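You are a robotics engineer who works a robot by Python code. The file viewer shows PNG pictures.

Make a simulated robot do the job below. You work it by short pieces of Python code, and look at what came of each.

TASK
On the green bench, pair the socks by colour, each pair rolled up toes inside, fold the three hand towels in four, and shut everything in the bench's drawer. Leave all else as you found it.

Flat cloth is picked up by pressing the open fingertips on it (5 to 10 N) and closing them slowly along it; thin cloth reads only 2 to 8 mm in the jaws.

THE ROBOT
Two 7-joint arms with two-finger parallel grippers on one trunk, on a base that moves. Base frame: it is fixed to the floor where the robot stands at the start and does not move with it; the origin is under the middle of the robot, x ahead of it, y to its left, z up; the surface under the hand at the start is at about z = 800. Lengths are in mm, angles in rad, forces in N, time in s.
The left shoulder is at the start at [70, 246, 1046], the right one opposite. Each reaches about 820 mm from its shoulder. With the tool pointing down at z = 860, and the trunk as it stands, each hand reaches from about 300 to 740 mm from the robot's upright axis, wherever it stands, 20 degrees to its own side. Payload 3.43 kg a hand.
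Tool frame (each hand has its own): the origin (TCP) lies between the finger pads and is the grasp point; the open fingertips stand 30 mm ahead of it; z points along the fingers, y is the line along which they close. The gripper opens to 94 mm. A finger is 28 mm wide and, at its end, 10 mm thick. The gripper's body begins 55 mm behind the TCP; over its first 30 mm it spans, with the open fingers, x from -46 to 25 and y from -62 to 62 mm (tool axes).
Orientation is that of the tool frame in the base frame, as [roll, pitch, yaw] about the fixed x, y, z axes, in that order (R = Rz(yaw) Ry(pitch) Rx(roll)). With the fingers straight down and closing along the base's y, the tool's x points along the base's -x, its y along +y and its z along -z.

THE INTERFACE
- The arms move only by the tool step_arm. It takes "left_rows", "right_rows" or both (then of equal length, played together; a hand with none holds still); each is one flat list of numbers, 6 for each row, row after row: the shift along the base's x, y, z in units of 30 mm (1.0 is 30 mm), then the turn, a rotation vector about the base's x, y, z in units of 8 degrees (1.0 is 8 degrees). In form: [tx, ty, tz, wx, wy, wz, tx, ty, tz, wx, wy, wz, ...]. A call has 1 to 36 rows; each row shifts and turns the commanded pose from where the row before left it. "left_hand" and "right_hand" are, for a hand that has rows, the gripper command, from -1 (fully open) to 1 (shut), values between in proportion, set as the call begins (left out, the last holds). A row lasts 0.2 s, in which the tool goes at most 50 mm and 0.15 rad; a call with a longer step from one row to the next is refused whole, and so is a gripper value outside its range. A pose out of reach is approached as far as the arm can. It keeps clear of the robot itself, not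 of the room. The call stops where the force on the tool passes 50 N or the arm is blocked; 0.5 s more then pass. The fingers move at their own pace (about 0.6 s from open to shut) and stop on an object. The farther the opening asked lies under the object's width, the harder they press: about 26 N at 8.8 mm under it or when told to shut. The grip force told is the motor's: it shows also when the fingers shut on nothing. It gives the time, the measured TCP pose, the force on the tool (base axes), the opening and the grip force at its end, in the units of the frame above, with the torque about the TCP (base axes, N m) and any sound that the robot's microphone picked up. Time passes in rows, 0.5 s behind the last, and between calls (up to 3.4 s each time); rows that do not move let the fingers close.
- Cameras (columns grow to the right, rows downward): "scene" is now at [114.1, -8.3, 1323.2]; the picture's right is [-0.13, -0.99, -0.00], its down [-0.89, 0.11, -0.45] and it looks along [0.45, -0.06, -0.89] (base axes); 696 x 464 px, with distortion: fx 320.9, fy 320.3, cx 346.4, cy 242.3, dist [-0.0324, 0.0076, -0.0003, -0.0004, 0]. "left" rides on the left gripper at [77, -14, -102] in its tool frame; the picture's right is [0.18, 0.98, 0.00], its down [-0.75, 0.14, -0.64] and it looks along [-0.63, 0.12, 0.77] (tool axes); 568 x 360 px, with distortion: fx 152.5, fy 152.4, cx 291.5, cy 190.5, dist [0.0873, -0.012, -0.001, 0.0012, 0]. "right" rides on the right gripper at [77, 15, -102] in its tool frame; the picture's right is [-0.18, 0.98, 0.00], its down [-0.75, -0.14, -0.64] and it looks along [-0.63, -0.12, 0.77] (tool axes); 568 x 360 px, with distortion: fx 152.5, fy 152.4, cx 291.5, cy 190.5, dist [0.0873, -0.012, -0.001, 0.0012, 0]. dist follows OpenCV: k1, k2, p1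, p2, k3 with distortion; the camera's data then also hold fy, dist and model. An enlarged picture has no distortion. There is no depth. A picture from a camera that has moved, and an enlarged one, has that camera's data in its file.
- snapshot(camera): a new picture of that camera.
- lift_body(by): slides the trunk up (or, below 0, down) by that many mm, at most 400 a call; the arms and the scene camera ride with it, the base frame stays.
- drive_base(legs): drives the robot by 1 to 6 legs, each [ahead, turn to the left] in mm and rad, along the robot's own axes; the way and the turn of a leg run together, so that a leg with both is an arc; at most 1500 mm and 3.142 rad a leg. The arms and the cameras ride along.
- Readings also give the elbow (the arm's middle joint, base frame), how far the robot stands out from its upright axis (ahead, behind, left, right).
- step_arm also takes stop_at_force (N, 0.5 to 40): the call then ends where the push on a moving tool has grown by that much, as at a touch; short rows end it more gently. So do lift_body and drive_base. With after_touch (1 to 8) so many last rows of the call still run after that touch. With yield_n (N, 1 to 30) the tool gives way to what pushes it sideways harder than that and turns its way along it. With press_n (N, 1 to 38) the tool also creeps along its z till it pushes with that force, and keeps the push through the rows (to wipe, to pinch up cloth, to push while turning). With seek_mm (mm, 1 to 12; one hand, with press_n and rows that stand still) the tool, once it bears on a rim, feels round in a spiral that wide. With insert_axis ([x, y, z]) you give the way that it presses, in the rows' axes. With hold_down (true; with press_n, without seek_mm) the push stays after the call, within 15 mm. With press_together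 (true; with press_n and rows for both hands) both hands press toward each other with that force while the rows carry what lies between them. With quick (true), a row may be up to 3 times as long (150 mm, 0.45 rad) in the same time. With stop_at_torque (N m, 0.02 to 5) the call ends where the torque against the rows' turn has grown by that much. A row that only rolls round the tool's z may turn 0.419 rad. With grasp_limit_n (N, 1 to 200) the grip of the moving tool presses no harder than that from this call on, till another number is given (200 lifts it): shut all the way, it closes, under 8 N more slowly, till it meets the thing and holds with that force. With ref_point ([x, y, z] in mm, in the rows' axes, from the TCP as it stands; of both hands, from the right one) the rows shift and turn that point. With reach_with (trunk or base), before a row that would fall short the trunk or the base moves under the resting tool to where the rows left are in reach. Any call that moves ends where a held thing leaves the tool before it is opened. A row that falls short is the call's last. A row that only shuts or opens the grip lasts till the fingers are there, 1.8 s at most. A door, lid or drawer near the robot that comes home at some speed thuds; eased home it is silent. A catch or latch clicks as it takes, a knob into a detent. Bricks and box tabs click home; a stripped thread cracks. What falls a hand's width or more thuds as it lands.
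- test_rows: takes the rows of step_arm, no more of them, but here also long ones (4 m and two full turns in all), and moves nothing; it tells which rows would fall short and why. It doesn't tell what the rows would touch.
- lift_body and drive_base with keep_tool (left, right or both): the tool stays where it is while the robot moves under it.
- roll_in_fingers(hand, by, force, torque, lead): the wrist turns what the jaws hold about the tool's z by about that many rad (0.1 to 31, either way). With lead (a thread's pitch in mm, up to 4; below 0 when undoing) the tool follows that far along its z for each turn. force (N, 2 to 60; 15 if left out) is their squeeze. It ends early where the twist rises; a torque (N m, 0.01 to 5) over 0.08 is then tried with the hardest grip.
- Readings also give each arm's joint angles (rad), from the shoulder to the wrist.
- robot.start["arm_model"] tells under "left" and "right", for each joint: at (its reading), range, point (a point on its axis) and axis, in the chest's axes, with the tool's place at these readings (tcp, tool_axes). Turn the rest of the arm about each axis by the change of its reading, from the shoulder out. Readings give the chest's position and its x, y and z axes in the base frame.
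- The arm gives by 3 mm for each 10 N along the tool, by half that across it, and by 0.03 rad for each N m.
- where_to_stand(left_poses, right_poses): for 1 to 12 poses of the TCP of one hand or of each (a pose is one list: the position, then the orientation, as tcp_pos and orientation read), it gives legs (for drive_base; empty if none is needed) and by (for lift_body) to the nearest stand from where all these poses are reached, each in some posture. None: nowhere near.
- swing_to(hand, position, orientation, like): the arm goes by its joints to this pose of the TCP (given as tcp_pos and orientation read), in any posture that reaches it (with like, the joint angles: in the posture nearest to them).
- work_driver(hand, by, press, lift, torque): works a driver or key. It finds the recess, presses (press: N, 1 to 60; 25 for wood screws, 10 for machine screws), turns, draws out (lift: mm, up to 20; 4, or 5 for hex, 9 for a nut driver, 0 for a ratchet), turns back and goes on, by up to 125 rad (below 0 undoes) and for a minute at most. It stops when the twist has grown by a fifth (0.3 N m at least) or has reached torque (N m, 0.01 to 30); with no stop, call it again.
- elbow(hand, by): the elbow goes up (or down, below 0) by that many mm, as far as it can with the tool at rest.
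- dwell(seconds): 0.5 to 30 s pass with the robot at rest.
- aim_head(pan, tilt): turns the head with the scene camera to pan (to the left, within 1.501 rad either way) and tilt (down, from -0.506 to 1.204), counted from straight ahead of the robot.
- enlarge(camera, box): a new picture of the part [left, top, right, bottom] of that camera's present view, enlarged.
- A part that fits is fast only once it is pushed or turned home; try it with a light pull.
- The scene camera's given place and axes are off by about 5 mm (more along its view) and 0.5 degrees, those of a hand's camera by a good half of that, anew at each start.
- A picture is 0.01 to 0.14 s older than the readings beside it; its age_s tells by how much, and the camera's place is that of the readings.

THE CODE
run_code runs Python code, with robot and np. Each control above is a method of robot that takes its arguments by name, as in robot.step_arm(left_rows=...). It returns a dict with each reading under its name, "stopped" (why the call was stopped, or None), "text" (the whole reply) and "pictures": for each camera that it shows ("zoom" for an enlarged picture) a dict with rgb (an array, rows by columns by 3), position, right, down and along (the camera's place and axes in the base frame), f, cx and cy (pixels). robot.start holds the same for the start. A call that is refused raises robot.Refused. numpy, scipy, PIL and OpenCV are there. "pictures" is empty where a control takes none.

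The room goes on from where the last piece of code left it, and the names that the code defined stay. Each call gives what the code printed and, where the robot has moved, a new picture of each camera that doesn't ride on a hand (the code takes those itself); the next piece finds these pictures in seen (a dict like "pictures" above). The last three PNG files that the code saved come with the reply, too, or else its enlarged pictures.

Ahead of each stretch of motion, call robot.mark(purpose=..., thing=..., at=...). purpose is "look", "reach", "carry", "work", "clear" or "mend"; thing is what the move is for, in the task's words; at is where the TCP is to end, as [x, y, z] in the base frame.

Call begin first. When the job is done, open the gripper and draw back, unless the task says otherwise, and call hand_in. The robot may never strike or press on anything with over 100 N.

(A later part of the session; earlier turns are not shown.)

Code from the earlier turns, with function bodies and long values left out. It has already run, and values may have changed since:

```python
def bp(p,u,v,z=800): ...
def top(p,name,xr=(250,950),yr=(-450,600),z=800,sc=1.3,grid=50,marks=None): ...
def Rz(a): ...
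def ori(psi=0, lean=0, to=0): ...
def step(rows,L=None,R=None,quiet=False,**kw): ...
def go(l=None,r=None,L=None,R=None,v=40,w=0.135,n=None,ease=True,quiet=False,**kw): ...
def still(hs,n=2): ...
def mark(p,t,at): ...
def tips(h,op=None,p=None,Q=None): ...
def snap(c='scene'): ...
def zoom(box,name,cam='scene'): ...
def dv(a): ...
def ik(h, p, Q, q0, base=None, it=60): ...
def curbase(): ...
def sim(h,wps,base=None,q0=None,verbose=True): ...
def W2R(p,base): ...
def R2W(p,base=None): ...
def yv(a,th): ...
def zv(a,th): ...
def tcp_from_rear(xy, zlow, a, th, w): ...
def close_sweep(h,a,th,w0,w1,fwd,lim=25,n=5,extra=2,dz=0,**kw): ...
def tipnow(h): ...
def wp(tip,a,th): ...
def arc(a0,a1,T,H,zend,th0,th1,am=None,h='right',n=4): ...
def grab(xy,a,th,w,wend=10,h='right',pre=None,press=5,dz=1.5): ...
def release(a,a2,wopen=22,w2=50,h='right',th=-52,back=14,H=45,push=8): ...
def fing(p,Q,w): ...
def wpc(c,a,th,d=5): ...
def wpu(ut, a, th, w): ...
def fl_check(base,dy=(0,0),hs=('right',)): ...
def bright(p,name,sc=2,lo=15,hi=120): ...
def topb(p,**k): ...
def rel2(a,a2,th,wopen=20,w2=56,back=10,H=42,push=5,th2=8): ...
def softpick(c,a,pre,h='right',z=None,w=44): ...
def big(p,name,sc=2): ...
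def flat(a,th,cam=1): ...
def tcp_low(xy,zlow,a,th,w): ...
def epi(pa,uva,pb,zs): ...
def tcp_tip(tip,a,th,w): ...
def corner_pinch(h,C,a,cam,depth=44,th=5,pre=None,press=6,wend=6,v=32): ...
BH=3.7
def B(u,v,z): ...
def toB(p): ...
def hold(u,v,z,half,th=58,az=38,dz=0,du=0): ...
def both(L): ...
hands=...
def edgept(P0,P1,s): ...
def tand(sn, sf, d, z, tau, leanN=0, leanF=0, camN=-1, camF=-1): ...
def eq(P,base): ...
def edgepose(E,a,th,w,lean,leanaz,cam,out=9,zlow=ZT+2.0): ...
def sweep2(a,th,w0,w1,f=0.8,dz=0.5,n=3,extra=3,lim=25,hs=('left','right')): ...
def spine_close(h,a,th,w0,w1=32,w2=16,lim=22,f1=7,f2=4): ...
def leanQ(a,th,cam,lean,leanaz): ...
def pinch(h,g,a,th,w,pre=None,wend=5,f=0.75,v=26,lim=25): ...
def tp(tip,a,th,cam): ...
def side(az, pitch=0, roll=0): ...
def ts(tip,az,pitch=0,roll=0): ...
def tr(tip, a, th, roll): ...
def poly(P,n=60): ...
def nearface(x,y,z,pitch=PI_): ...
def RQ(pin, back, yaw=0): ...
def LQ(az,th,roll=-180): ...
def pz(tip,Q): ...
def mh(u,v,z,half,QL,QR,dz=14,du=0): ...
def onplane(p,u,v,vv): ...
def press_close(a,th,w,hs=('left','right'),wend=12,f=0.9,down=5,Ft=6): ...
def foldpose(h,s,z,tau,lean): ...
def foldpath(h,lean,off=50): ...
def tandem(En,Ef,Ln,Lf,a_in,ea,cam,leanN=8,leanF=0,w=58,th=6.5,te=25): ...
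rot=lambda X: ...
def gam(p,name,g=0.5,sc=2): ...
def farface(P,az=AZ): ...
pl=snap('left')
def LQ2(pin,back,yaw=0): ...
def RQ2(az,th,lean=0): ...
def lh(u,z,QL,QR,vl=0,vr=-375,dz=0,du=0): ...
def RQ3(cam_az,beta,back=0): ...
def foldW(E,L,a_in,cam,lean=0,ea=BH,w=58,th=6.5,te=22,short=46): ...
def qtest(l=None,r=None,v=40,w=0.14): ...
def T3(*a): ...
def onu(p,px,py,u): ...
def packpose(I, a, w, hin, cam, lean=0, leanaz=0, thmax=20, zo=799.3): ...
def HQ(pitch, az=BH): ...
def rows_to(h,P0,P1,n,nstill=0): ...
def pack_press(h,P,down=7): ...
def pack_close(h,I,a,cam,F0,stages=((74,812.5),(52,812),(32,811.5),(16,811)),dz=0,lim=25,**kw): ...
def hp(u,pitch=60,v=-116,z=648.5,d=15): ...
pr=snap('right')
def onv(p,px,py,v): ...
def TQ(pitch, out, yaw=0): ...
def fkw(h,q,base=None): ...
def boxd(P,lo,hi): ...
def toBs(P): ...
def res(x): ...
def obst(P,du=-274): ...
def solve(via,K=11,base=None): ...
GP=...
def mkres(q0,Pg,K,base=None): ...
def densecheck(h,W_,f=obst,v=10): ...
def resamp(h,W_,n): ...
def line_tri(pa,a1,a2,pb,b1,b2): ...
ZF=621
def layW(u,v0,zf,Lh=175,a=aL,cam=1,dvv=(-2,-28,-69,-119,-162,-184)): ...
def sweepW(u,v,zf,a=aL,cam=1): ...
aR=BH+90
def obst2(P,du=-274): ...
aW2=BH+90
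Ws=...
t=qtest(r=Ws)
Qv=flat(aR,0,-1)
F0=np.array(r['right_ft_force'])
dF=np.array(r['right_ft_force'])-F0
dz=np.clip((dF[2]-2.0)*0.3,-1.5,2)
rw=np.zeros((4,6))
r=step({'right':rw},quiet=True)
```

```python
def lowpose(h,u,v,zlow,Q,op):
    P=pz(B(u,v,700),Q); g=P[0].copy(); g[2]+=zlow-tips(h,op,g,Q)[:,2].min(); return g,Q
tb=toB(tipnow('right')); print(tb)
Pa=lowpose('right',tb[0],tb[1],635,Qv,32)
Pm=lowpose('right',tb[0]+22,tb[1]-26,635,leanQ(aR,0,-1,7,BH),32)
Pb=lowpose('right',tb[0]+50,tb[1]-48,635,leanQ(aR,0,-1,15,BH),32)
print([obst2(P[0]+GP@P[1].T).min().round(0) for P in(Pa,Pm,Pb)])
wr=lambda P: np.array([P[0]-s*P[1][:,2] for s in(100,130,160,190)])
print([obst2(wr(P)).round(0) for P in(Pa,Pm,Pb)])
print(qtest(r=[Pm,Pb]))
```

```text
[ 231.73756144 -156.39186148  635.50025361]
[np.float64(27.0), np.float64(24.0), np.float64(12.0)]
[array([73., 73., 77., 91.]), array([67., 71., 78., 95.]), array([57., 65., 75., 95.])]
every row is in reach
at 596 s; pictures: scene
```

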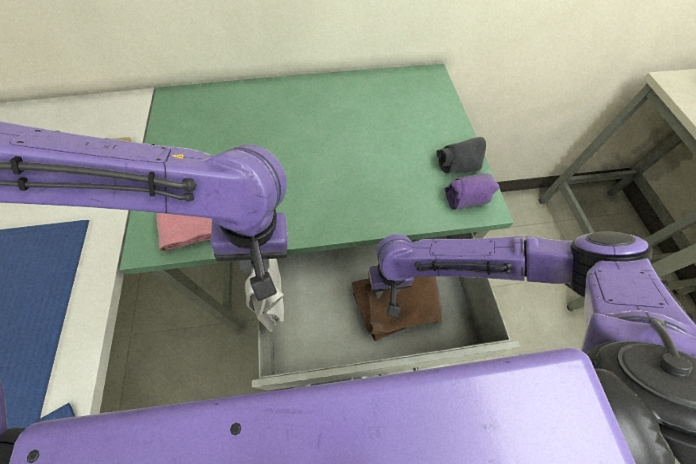

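```python
Pm=lowpose('right',tb[0]+22,tb[1]-25,635,leanQ(aR,0,-1,10,BH),32)
Pb=lowpose('right',tb[0]+50,tb[1]-46,635,leanQ(aR,0,-1,20,BH),32)
print([obst2(P[0]+GP@P[1].T).min().round(0) for P in(Pa,Pm,Pb)])
rw=np.r_[rows_to('right',Pa,Pm,4),rows_to('right',Pm,Pb,4)]
mark('carry','brown towel',Pb[0])
r=step({'right':rw},quiet=True); print(tips('right')[:,2].min(),np.array(r['right_ft_force'])-F0)
Pu=[(Pb[0]+[0,0,14]-12*Pb[1][:,2],Pb[1]),(Pb[0]-70*Pb[1][:,2]-14*dv(BH),Pb[1])]
print(densecheck('right',Pu,obst2))
mark('clear','brown towel',Pu[-1][0])
r=go(r=Pu,v=22)
p=snap('scene'); big(p,'s.png',2); hands()
```

```text
[np.float64(27.0), np.float64(28.0), np.float64(20.0)]
635.8323202053214 [-1.9  0.1  1. ]
[20 19 15 18 23 30 38 47]
t=599.2 stop=None
 r p=[247.4, -174.0, 733.2] o=[-3.142, 0.353, -3.079] F=[0.0, 5.3, 2.5] op=31.6 g=0.0 q=[0.833, 1.065, 1.468, 2.152, -2.339, -1.302, 1.775]
  > right joints allow a turn about the tool's z of: [1.396, -6.283]
at 599 s; pictures: scene, s.png, h.png
```

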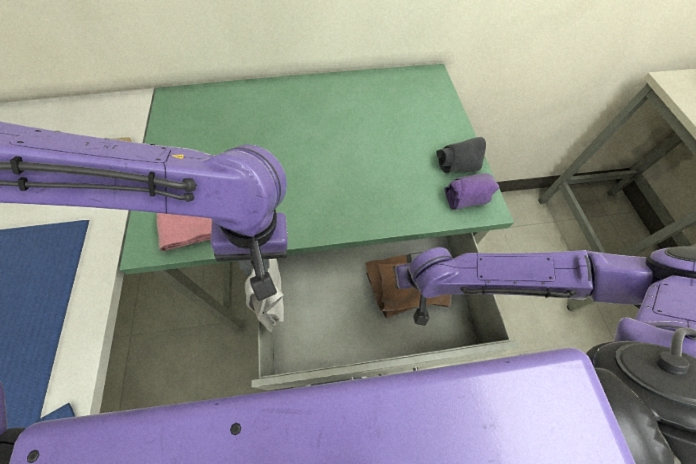

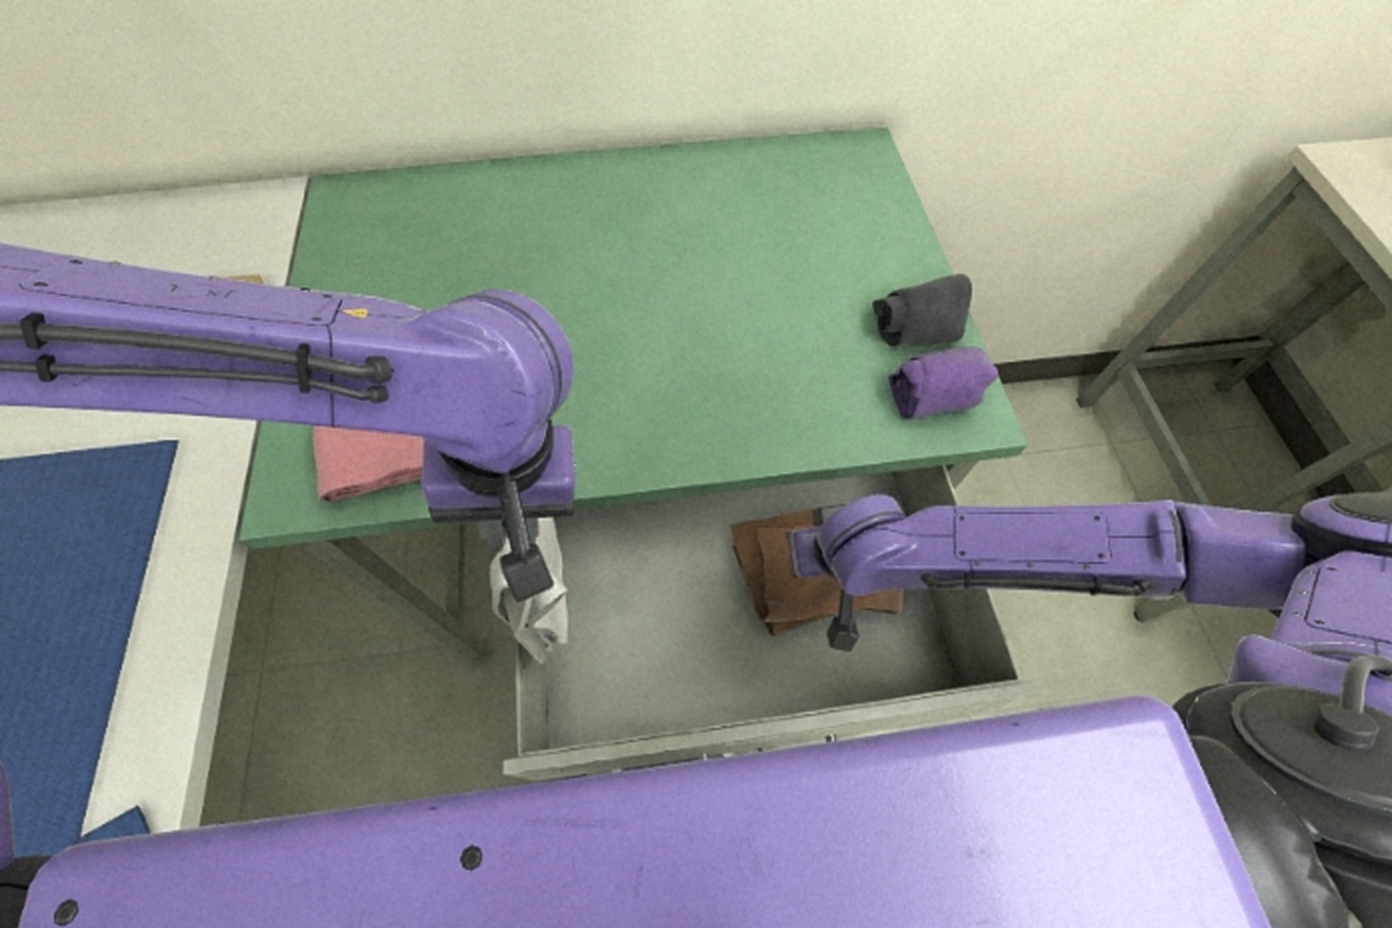

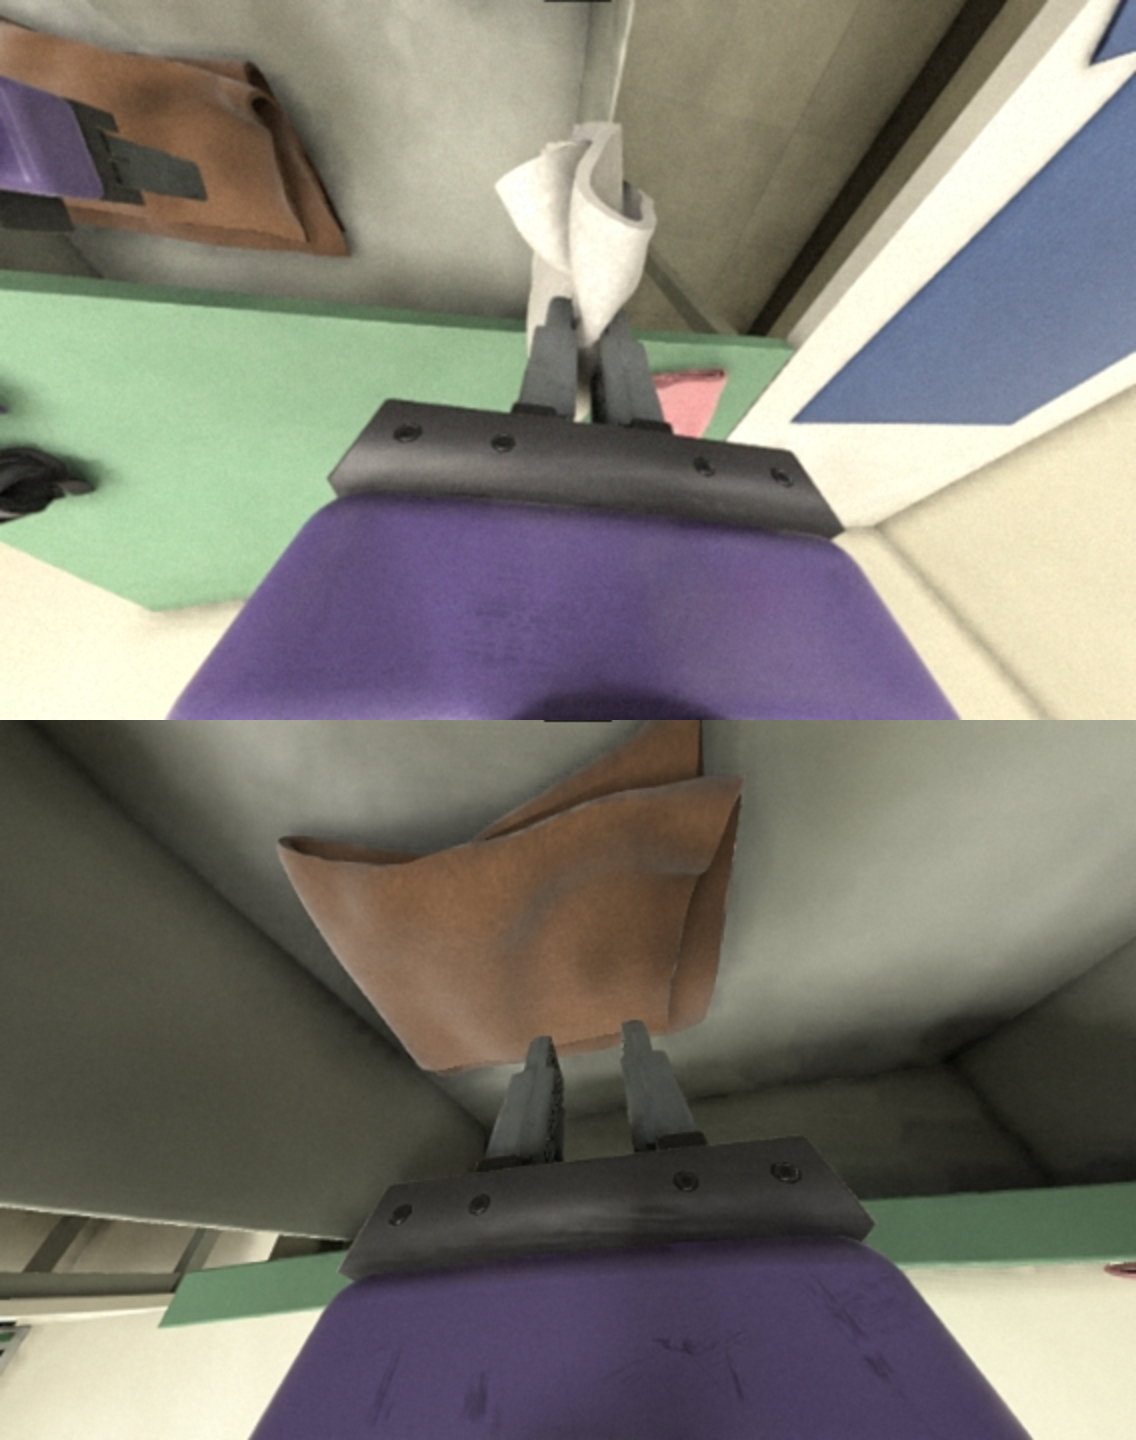

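```python
Lw=[pz(B(212,98,920),flat(aW2,12,-1)),pz(B(218,92,885),flat(aW2,15,-1)),pz(B(220,88,850),flat(aW2,17,-1)),pz(B(220,88,822),flat(aW2,18,-1))]
Qs7=ori(3+90,7,3)
Rw=[pz(B(232,-225,790),Rz(15)@leanQ(aR,0,-1,16,BH)),pz(B(262,-290,860),Rz(50)@leanQ(aR,0,-1,8,BH-50)),pz(B(330,-350,900),Rz(-12)@Qs7),(np.array([400,-335,915.]),Qs7)]
t=qtest(l=Lw,r=Rw); print(t); print(densecheck('right',Rw,obst2,20))
if t.startswith('every'):
    mark('carry','white towel',B(220,-60,668))
    r=go(l=Lw,r=Rw,R=94,v=30)
    p=snap('scene'); big(p,'s.png',2); hands(); Za=zoom((345,235,475,335),'z1.png')
```

```text
every row is in reach
[49 56 53 53 53 53 52 52 52 52 52 53 54 55 56 58 61 64 68 73 77 82 86 90
 93 94 96 96 94 91 87 81]
t=602.8 stop=None
 l p=[213.9, 105.5, 850.8] o=[2.826, 0.0, -3.072] F=[-1.7, 3.2, -2.2] op=13.9 g=22.0 q=[1.778, 0.276, 0.974, 2.004, -1.107, -1.566, 2.136]
 r p=[399.9, -335.8, 914.7] o=[-3.021, 0.004, -1.515] F=[0.6, 0.6, 0.5] op=93.7 g=0.1 q=[1.255, 1.248, 1.756, 1.765, -1.255, -1.639, -0.557]
  > left joints allow a turn about the tool's z of: [5.585, -1.396] | right joints allow a turn about the tool's z of: [3.491, -2.443]
at 604 s; pictures: scene, s.png, h.png, z1.png
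```

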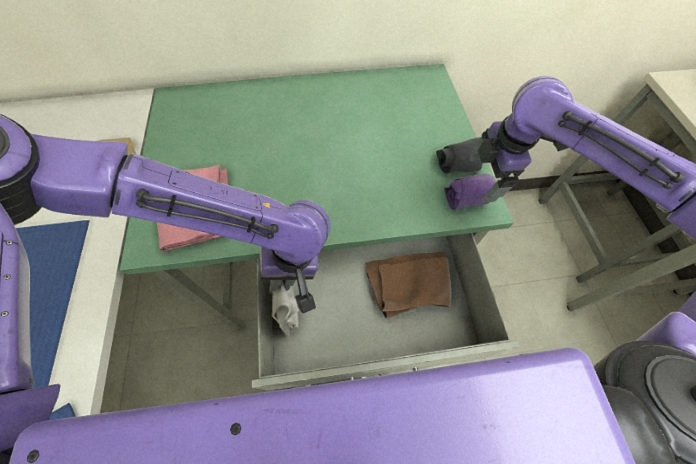

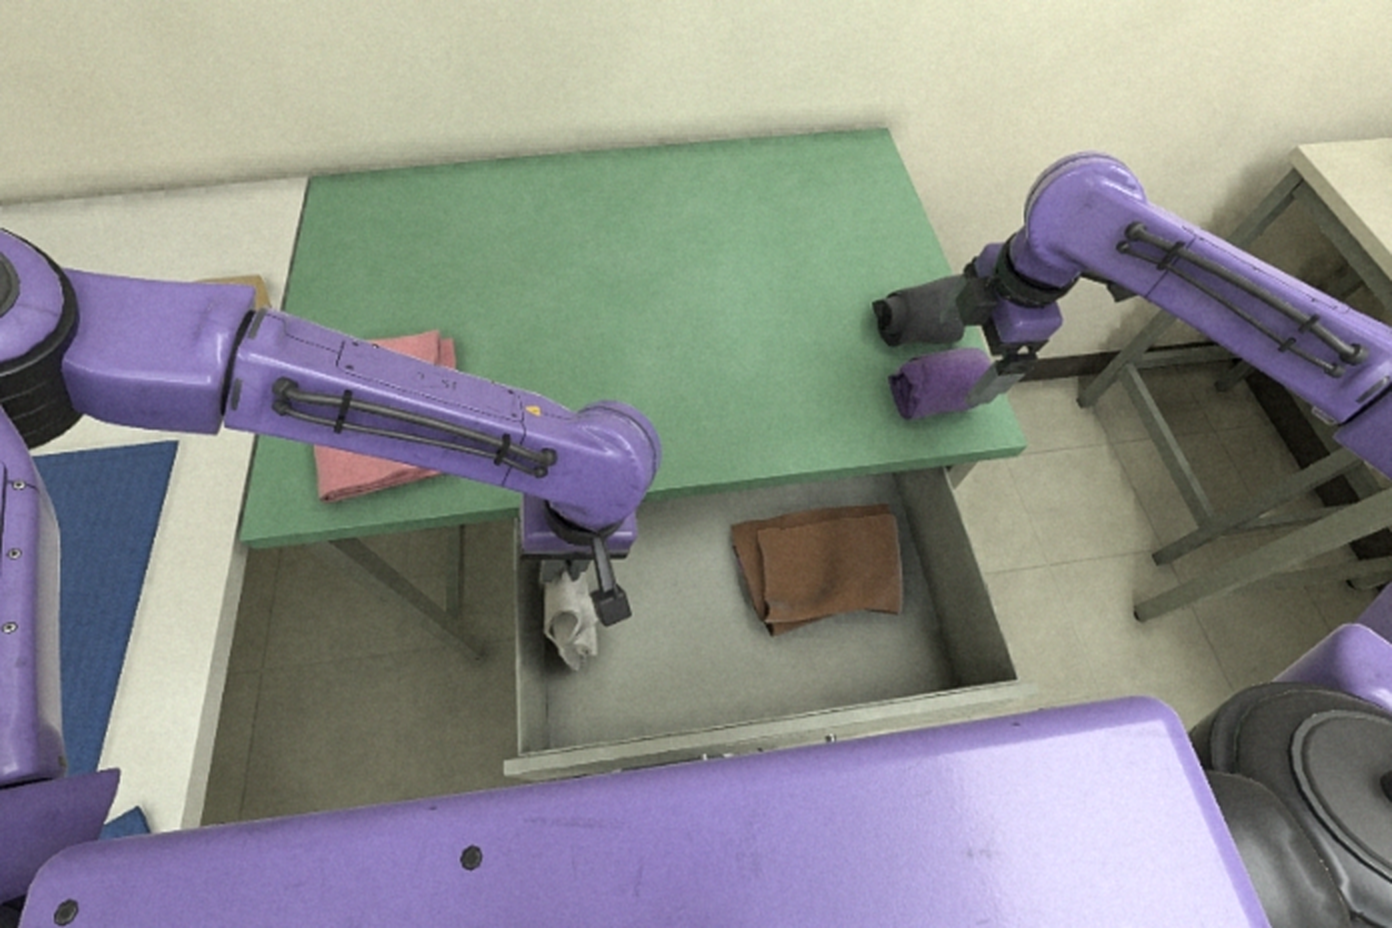

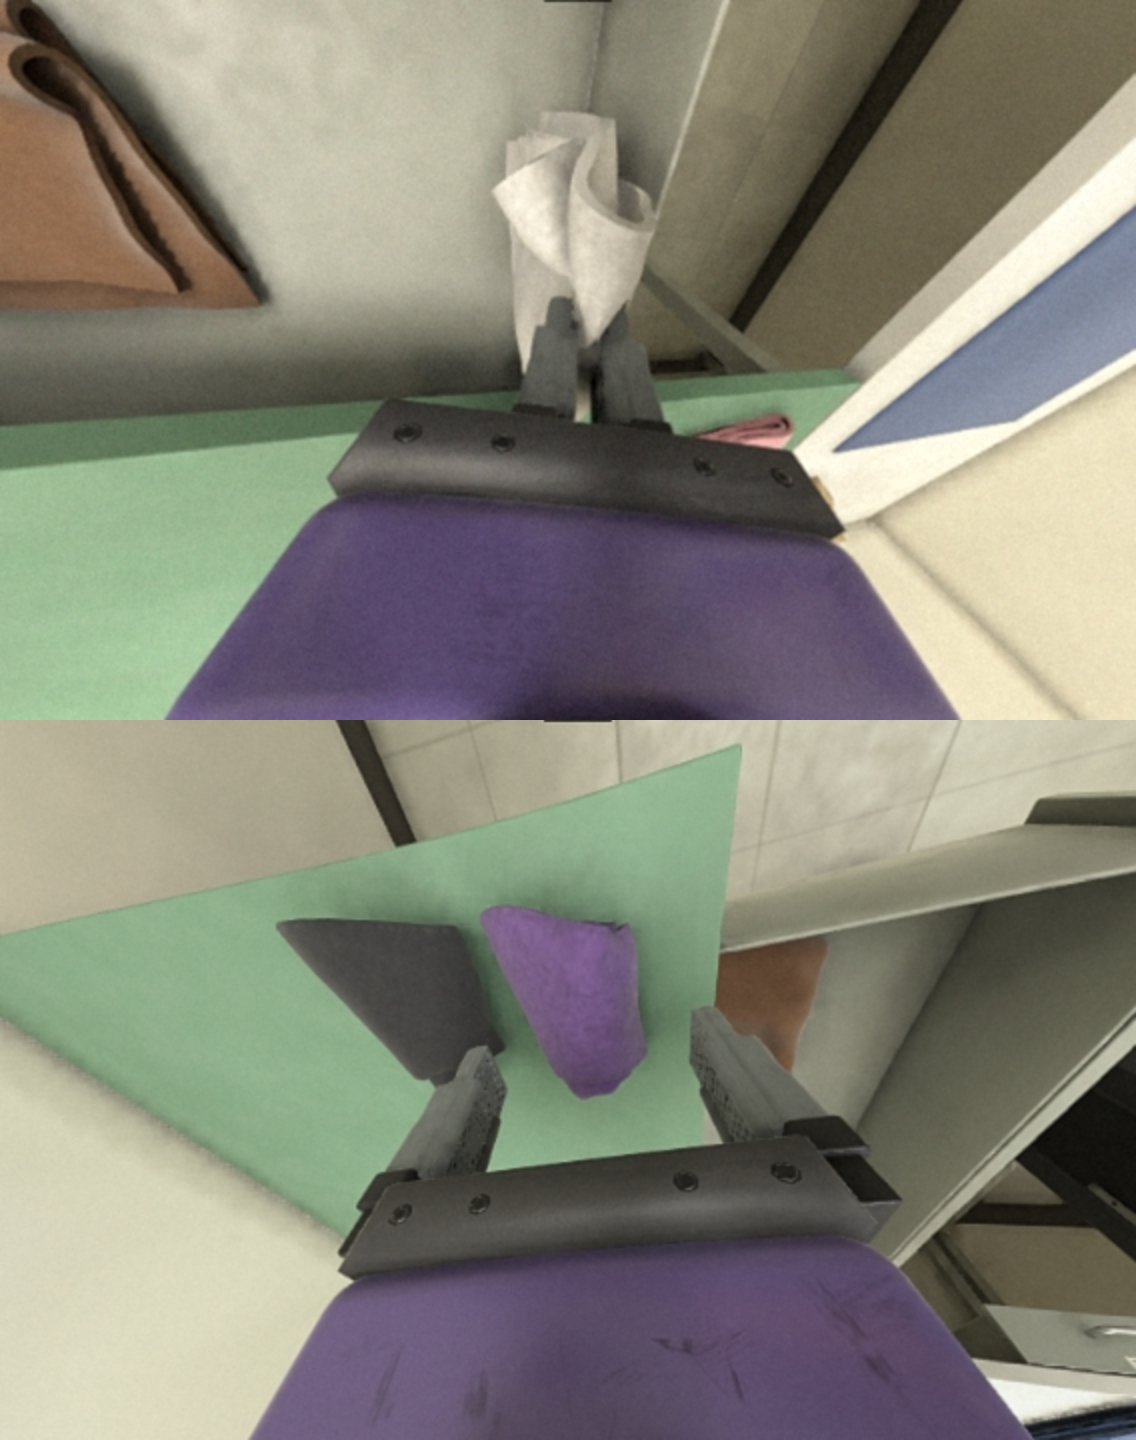

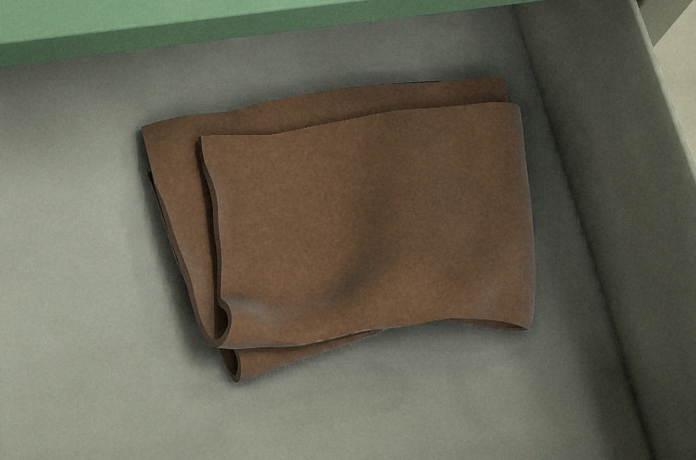

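```python
Zb=zoom((255,270,325,345),'z1.png'); Zl=zoom((220,35,350,125),'z2.png','left')
Iw2=B(220,-50,0)
Pf=packpose(Iw2,aW2,16,ZF+13.0,-1,zo=ZF); print(toB(Pf[0]+30*Pf[1][:,2]))
Ly=[pz(B(220,v_,z_),flat(aW2,t_,-1)) for v_,z_,t_ in[(86,803,19),(66,784,20),(32,755,20),(-8,714,20),(-42,672,20),(-56,648,20)]]+[(Pf[0]+[0,0,5],Pf[1])]
print(qtest(l=Ly))
```

```text
[220.         -57.51754097 631.26383885]
every row is in reach
at 604 s; pictures: scene, z1.png, z2.png
```

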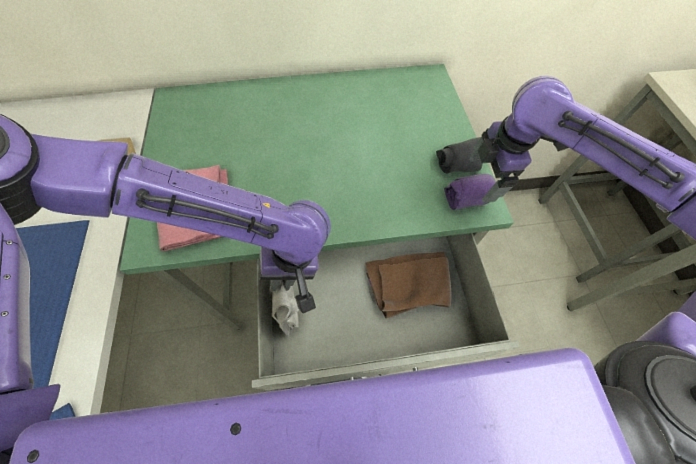

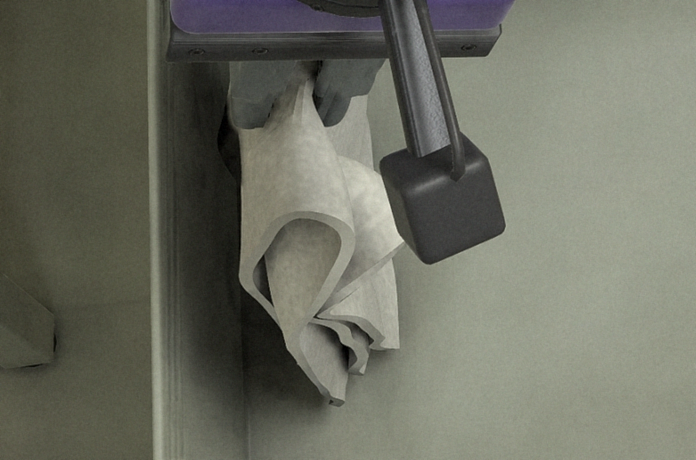

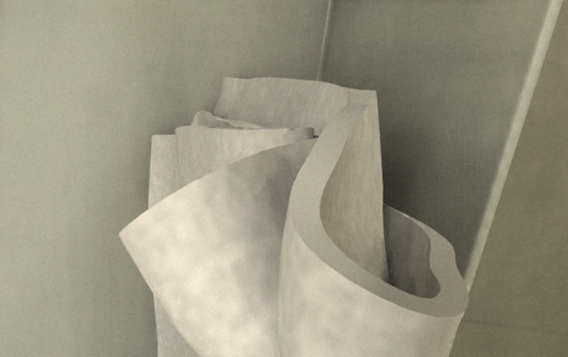

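```python
Ly=[pz(B(220,v_,z_),flat(aW2,t_,-1)) for v_,z_,t_ in[(100,806,19),(82,786,20),(42,757,20),(-2,716,20),(-40,672,20),(-56,648,20)]]+[(Pf[0]+[0,0,5],Pf[1])]
mark('carry','white towel',Ly[-1][0])
r=go(l=Ly,v=16)
Za=zoom((260,255,400,365),'z1.png'); hands()
```

```text
t=607.5 stop=None
 l p=[224.4, -40.5, 664.7] o=[2.791, 0.002, -3.079] F=[-1.9, 2.6, -0.2] op=13.8 g=21.8 q=[1.127, -0.309, 0.949, 1.007, -1.286, -1.56, 1.976]
  > left joints allow a turn about the tool's z of: [4.887, -1.047]
at 608 s; pictures: scene, z1.png, h.png
```

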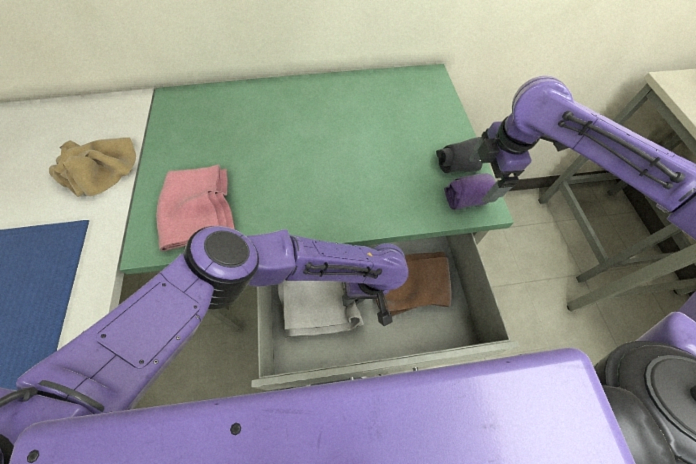

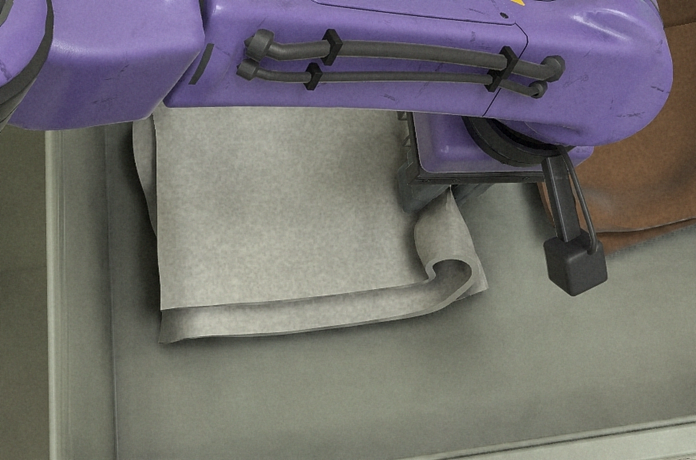

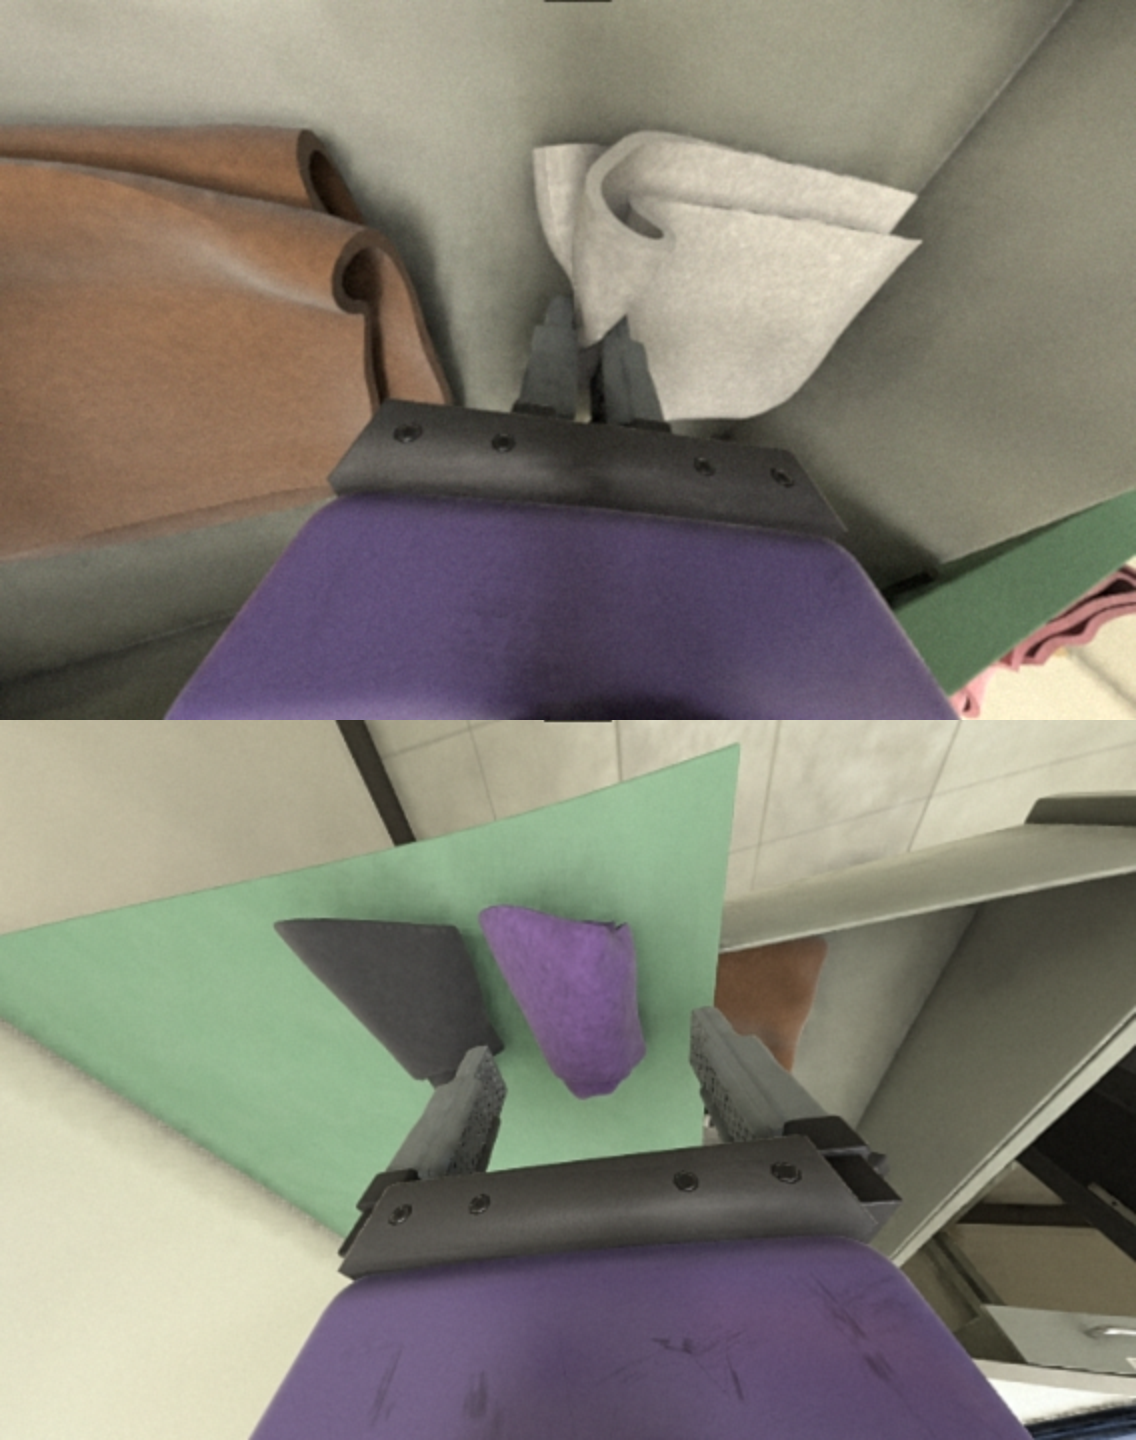

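```python
mark('clear','white towel',B(215,-40,700))
Pc=(Pf[0]+[0,0,5],Pf[1])
Po=[packpose(Iw2,aW2,36,ZF+15,-1,zo=ZF+4),packpose(Iw2,aW2,64,ZF+15.5,-1,zo=ZF+5)]
r=step({'left':rows_to('left',Pc,Po[0],2)},L=36,quiet=True); print(r['left_ft_force'],tips('left')[:,2].round(0))
r=step({'left':rows_to('left',Po[0],Po[1],2)},L=64,quiet=True); print(r['left_ft_force'],tips('left')[:,2].round(0))
r=go(l=[(Po[1][0]+[0,0,25],Po[1][1]),pz(B(212,-55,695),flat(aW2,5,-1))],v=16)
Za=zoom((260,255,400,365),'z1.png'); hands()
```

```text
[-0.8, 3.8, -1.1] [628. 628. 626. 626. 637. 637. 639. 639.]
[-1.4, 3.8, -1.8] [628. 628. 627. 627. 637. 637. 639. 639.]
t=611.2 stop=None
 l p=[214.9, -31.0, 725.0] o=[3.06, 0.002, -3.081] F=[-0.7, 3.0, -3.0] op=64.0 g=0.0 q=[1.342, -0.028, 1.033, 1.529, -1.428, -1.328, 2.058]
  > left joints allow a turn about the tool's z of: [5.061, -1.047]
at 611 s; pictures: scene, z1.png, h.png
```

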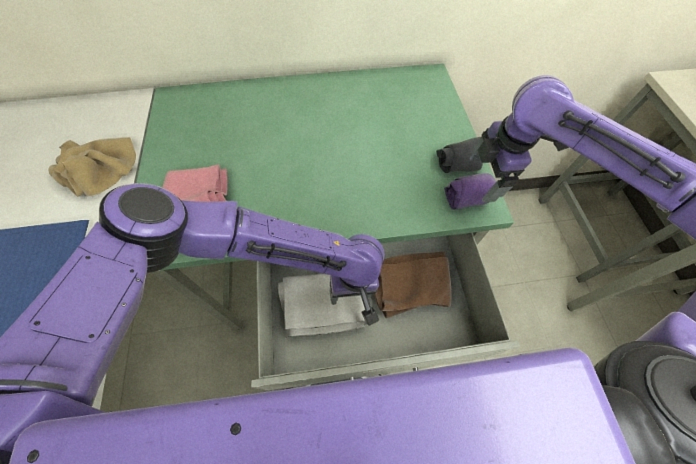

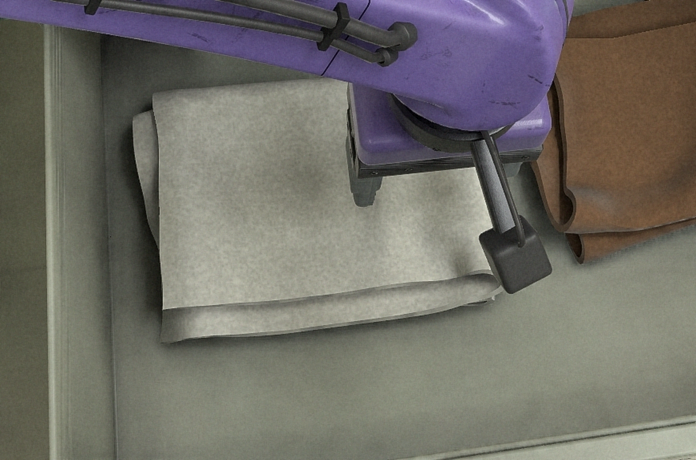

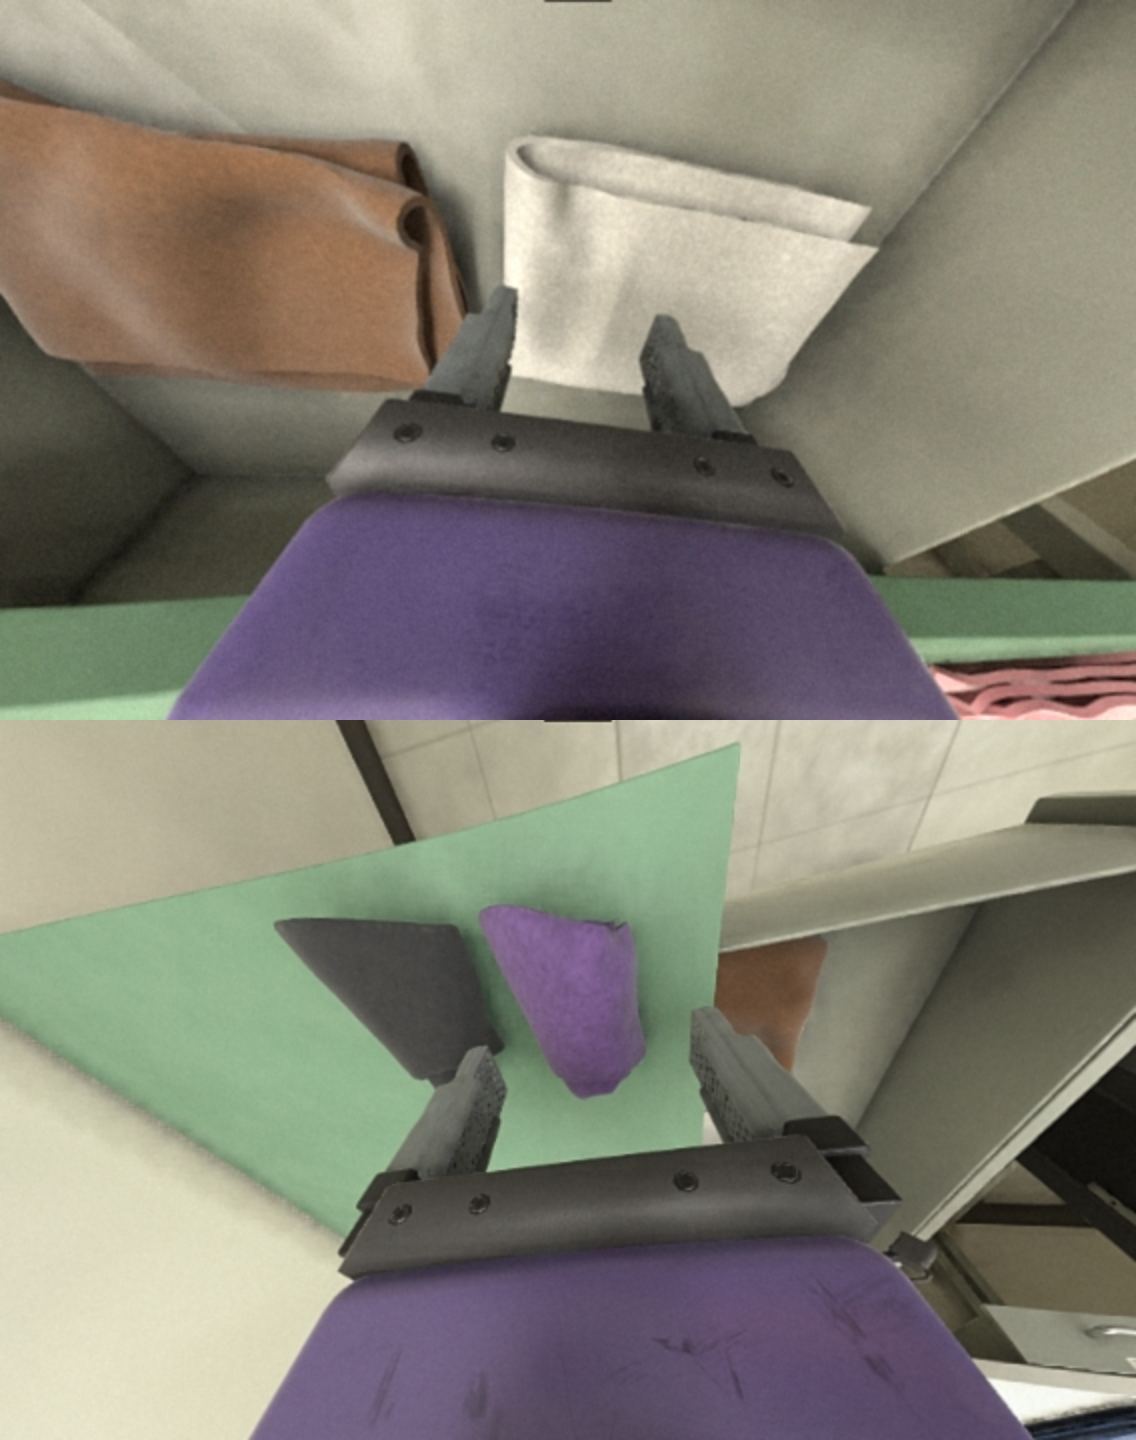

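```python
for nm,uv,z in[('near-left',(160,342),630),('top near-left',(163,308),637),('far-left',(153,93),645),('near-right',(497,298),630),('top near-right',(470,276),640)]:
    print(nm,toB(bp(Za,*uv,z)).round(0))
print(toB(bp(pl,512/2,372/2,638)).round(0),toB(bp(pl,505/2,160/2,635)).round(0))
S0=lowpose('left',200,12,634.0,leanQ(aW2,0,-1,10,BH),80)
S1=lowpose('left',250,14,633.6,leanQ(aW2,0,-1,19,BH),80)
S2=lowpose('left',300,16,633.2,leanQ(aW2,0,-1,27,BH),80)
Sa=[(S0[0]+[0,-8,50],S0[1]),(S0[0]+[0,0,9],S0[1])]
Su=[(S2[0]+[0,0,14]-14*S2[1][:,2],S2[1]),(S2[0]-80*S2[1][:,2]-16*dv(BH),S2[1])]
print(qtest(l=Sa+[S0,S1,S2]+Su)); print(densecheck('left',Sa+[S0,S1,S2]+Su,obst2)); print([obst2(wr(P)).round(0) for P in(S0,S1,S2)])
sim('left',[S0,S1,S2]+Su);
```

```text
near-left [154. 110. 630.]
top near-left [172. 107. 637.]
far-left [306. 105. 645.]
near-right [152. -91. 630.]
top near-right [165. -76. 640.]
[289. -93. 638.] [ 159. -100.  635.]
every row is in reach
[53 55 49 43 37 31 28 26 25 25 20 19 22 30 40 49 43 33 23 18 18 18 15 11
 15 21 28 36 45 47]
[array([118., 116., 121., 133.]), array([ 98., 107., 118., 134.]), array([ 66.,  78.,  92., 110.])]
   l [194.  38. 666.] err 0 0.00 [ 1.29  0.13  0.85  1.72 -1.95 -1.14  2.3 ] elbow [ 196.  289. 1070.]
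   l [239.  42. 667.] err 0 0.00 [ 1.3   0.12  0.83  1.66 -2.08 -1.16  2.37] elbow [ 196.  286. 1072.]
   l [285.  47. 666.] err 0 0.00 [ 1.29  0.11  0.82  1.58 -2.2  -1.17  2.41] elbow [ 196.  282. 1070.]
   l [278.  47. 693.] err 0 0.00 [ 1.35  0.14  0.84  1.68 -2.16 -1.23  2.44] elbow [ 201.  291. 1087.]
   l [233.  44. 738.] err 0 0.00 [ 1.43  0.17  0.87  1.92 -2.09 -1.41  2.59] elbow [ 205.  300. 1109.]
at 611 s; pictures: scene
```

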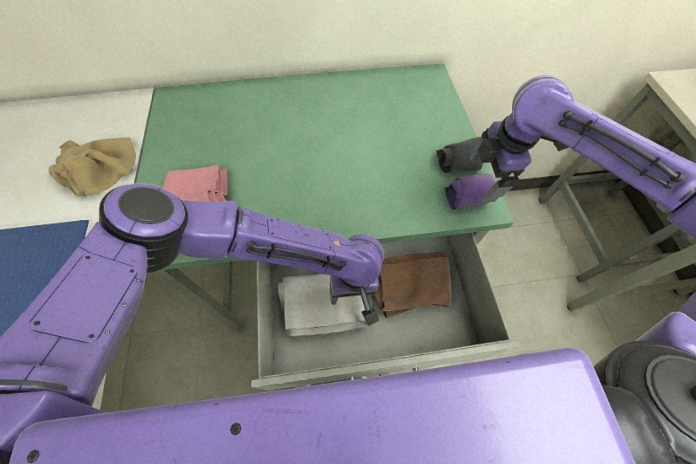

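```python
S1=lowpose('left',246,16,633.6,leanQ(aW2,0,-1,19,BH),80)
S2=lowpose('left',292,20,633.2,leanQ(aW2,0,-1,27,BH),80)
Su=[(S2[0]+[0,0,9]-18*S2[1][:,2],S2[1]),(S2[0]-80*S2[1][:,2]-16*dv(BH),S2[1])]
mark('reach','white towel',S0[0])
r=go(l=Sa,L=80,v=24,quiet=True); F0=np.array(r['left_ft_force'])
r=step({'left':np.array([[0,0,-9/30,0,0,0],[0]*6])},quiet=True)
dF=np.array(r['left_ft_force'])-F0; print(tips('left')[:,2].round(1),dF)
dz=np.clip((dF[2]-5)*0.3,-2,2)
mark('carry','white towel',S2[0])
rw=np.r_[rows_to('left',S0,S1,5),rows_to('left',S1,S2,5)]; rw[0,2]+=dz/30
r=step({'left':rw},quiet=True); print(tips('left')[:,2].min(),np.array(r['left_ft_force'])-F0)
mark('clear','white towel',Su[-1][0])
r=go(l=Su,v=22)
Za=zoom((260,235,400,345),'z1.png'); hands()
```

```text
[639.2 634.4 639.1 634.3 639.7 634.9 639.8 635. ] [-0.5  0.5  4.5]
633.8170904008633 [-1.3 -0.4  4.4]
t=617.8 stop=None
 l p=[224.9, 47.5, 736.3] o=[-3.138, 0.468, -3.074] F=[-0.5, 3.3, -3.4] op=80.0 g=0.1 q=[1.407, 0.192, 0.871, 1.943, -2.108, -1.433, 2.599]
  > left joints allow a turn about the tool's z of: [2.967, -1.396]
at 618 s; pictures: scene, z1.png, h.png
```

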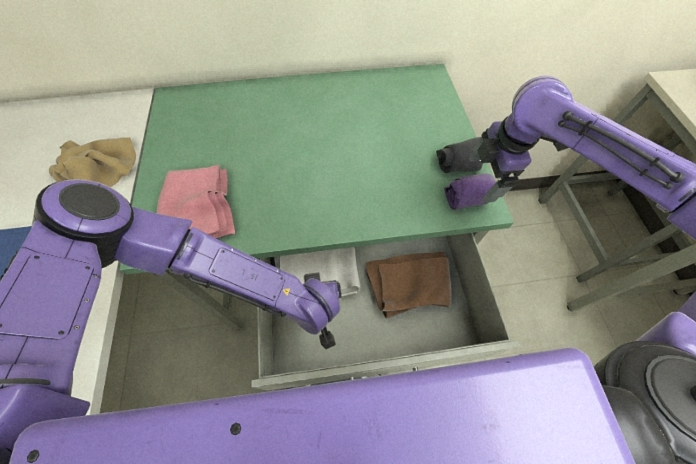

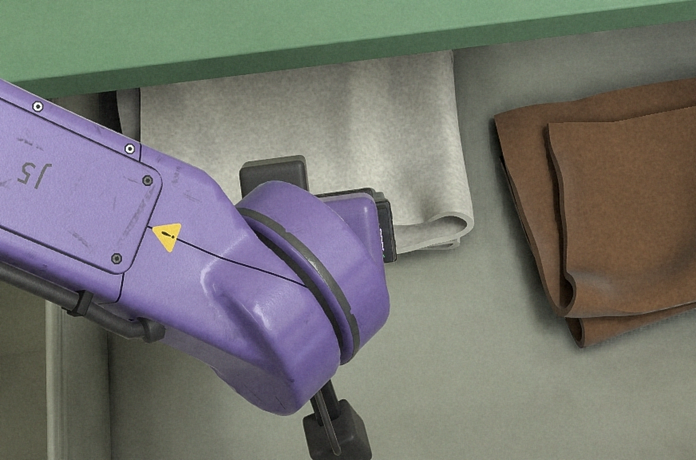

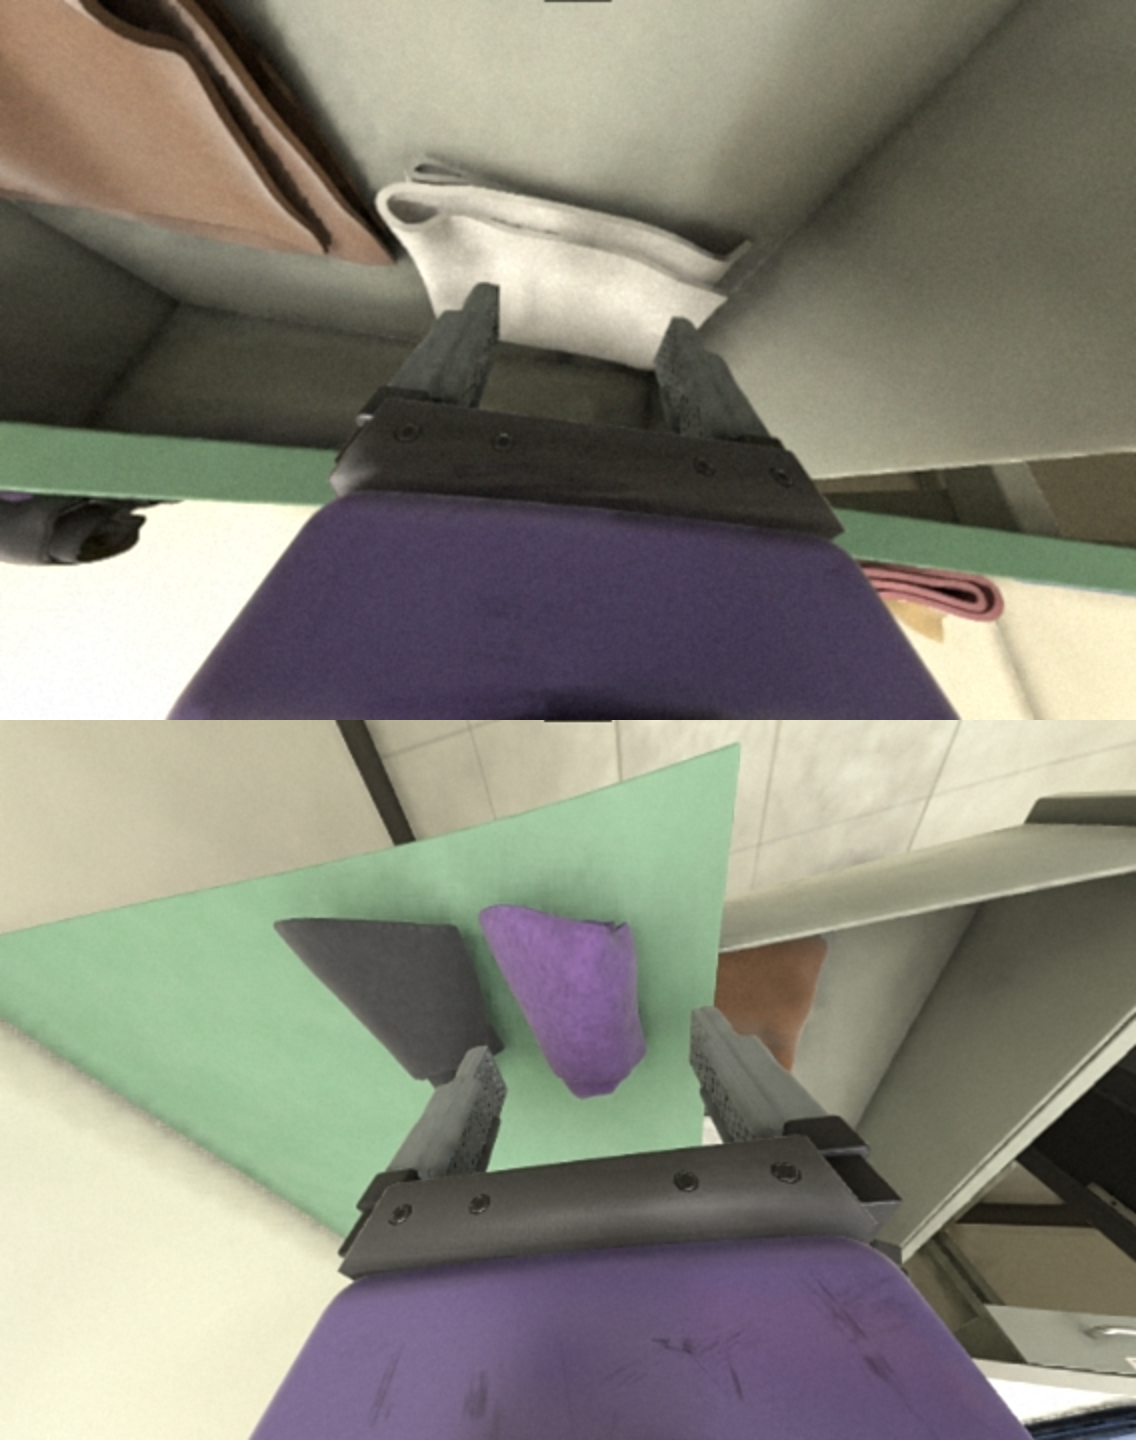

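```python
Zp=zoom((145,150,250,262),'z1.png'); top(Zp,'t1.png',xr=(290,570),yr=(180,440),z=810,sc=3,grid=20)
Zr=zoom((125,70,345,210),None,'right'); a1=top(Zr,'t2.png',xr=(340,620),yr=(-440,-220),z=828,sc=3.2,grid=20)
```

```text
at 618 s; pictures: z1.png, t1.png, t2.png
```

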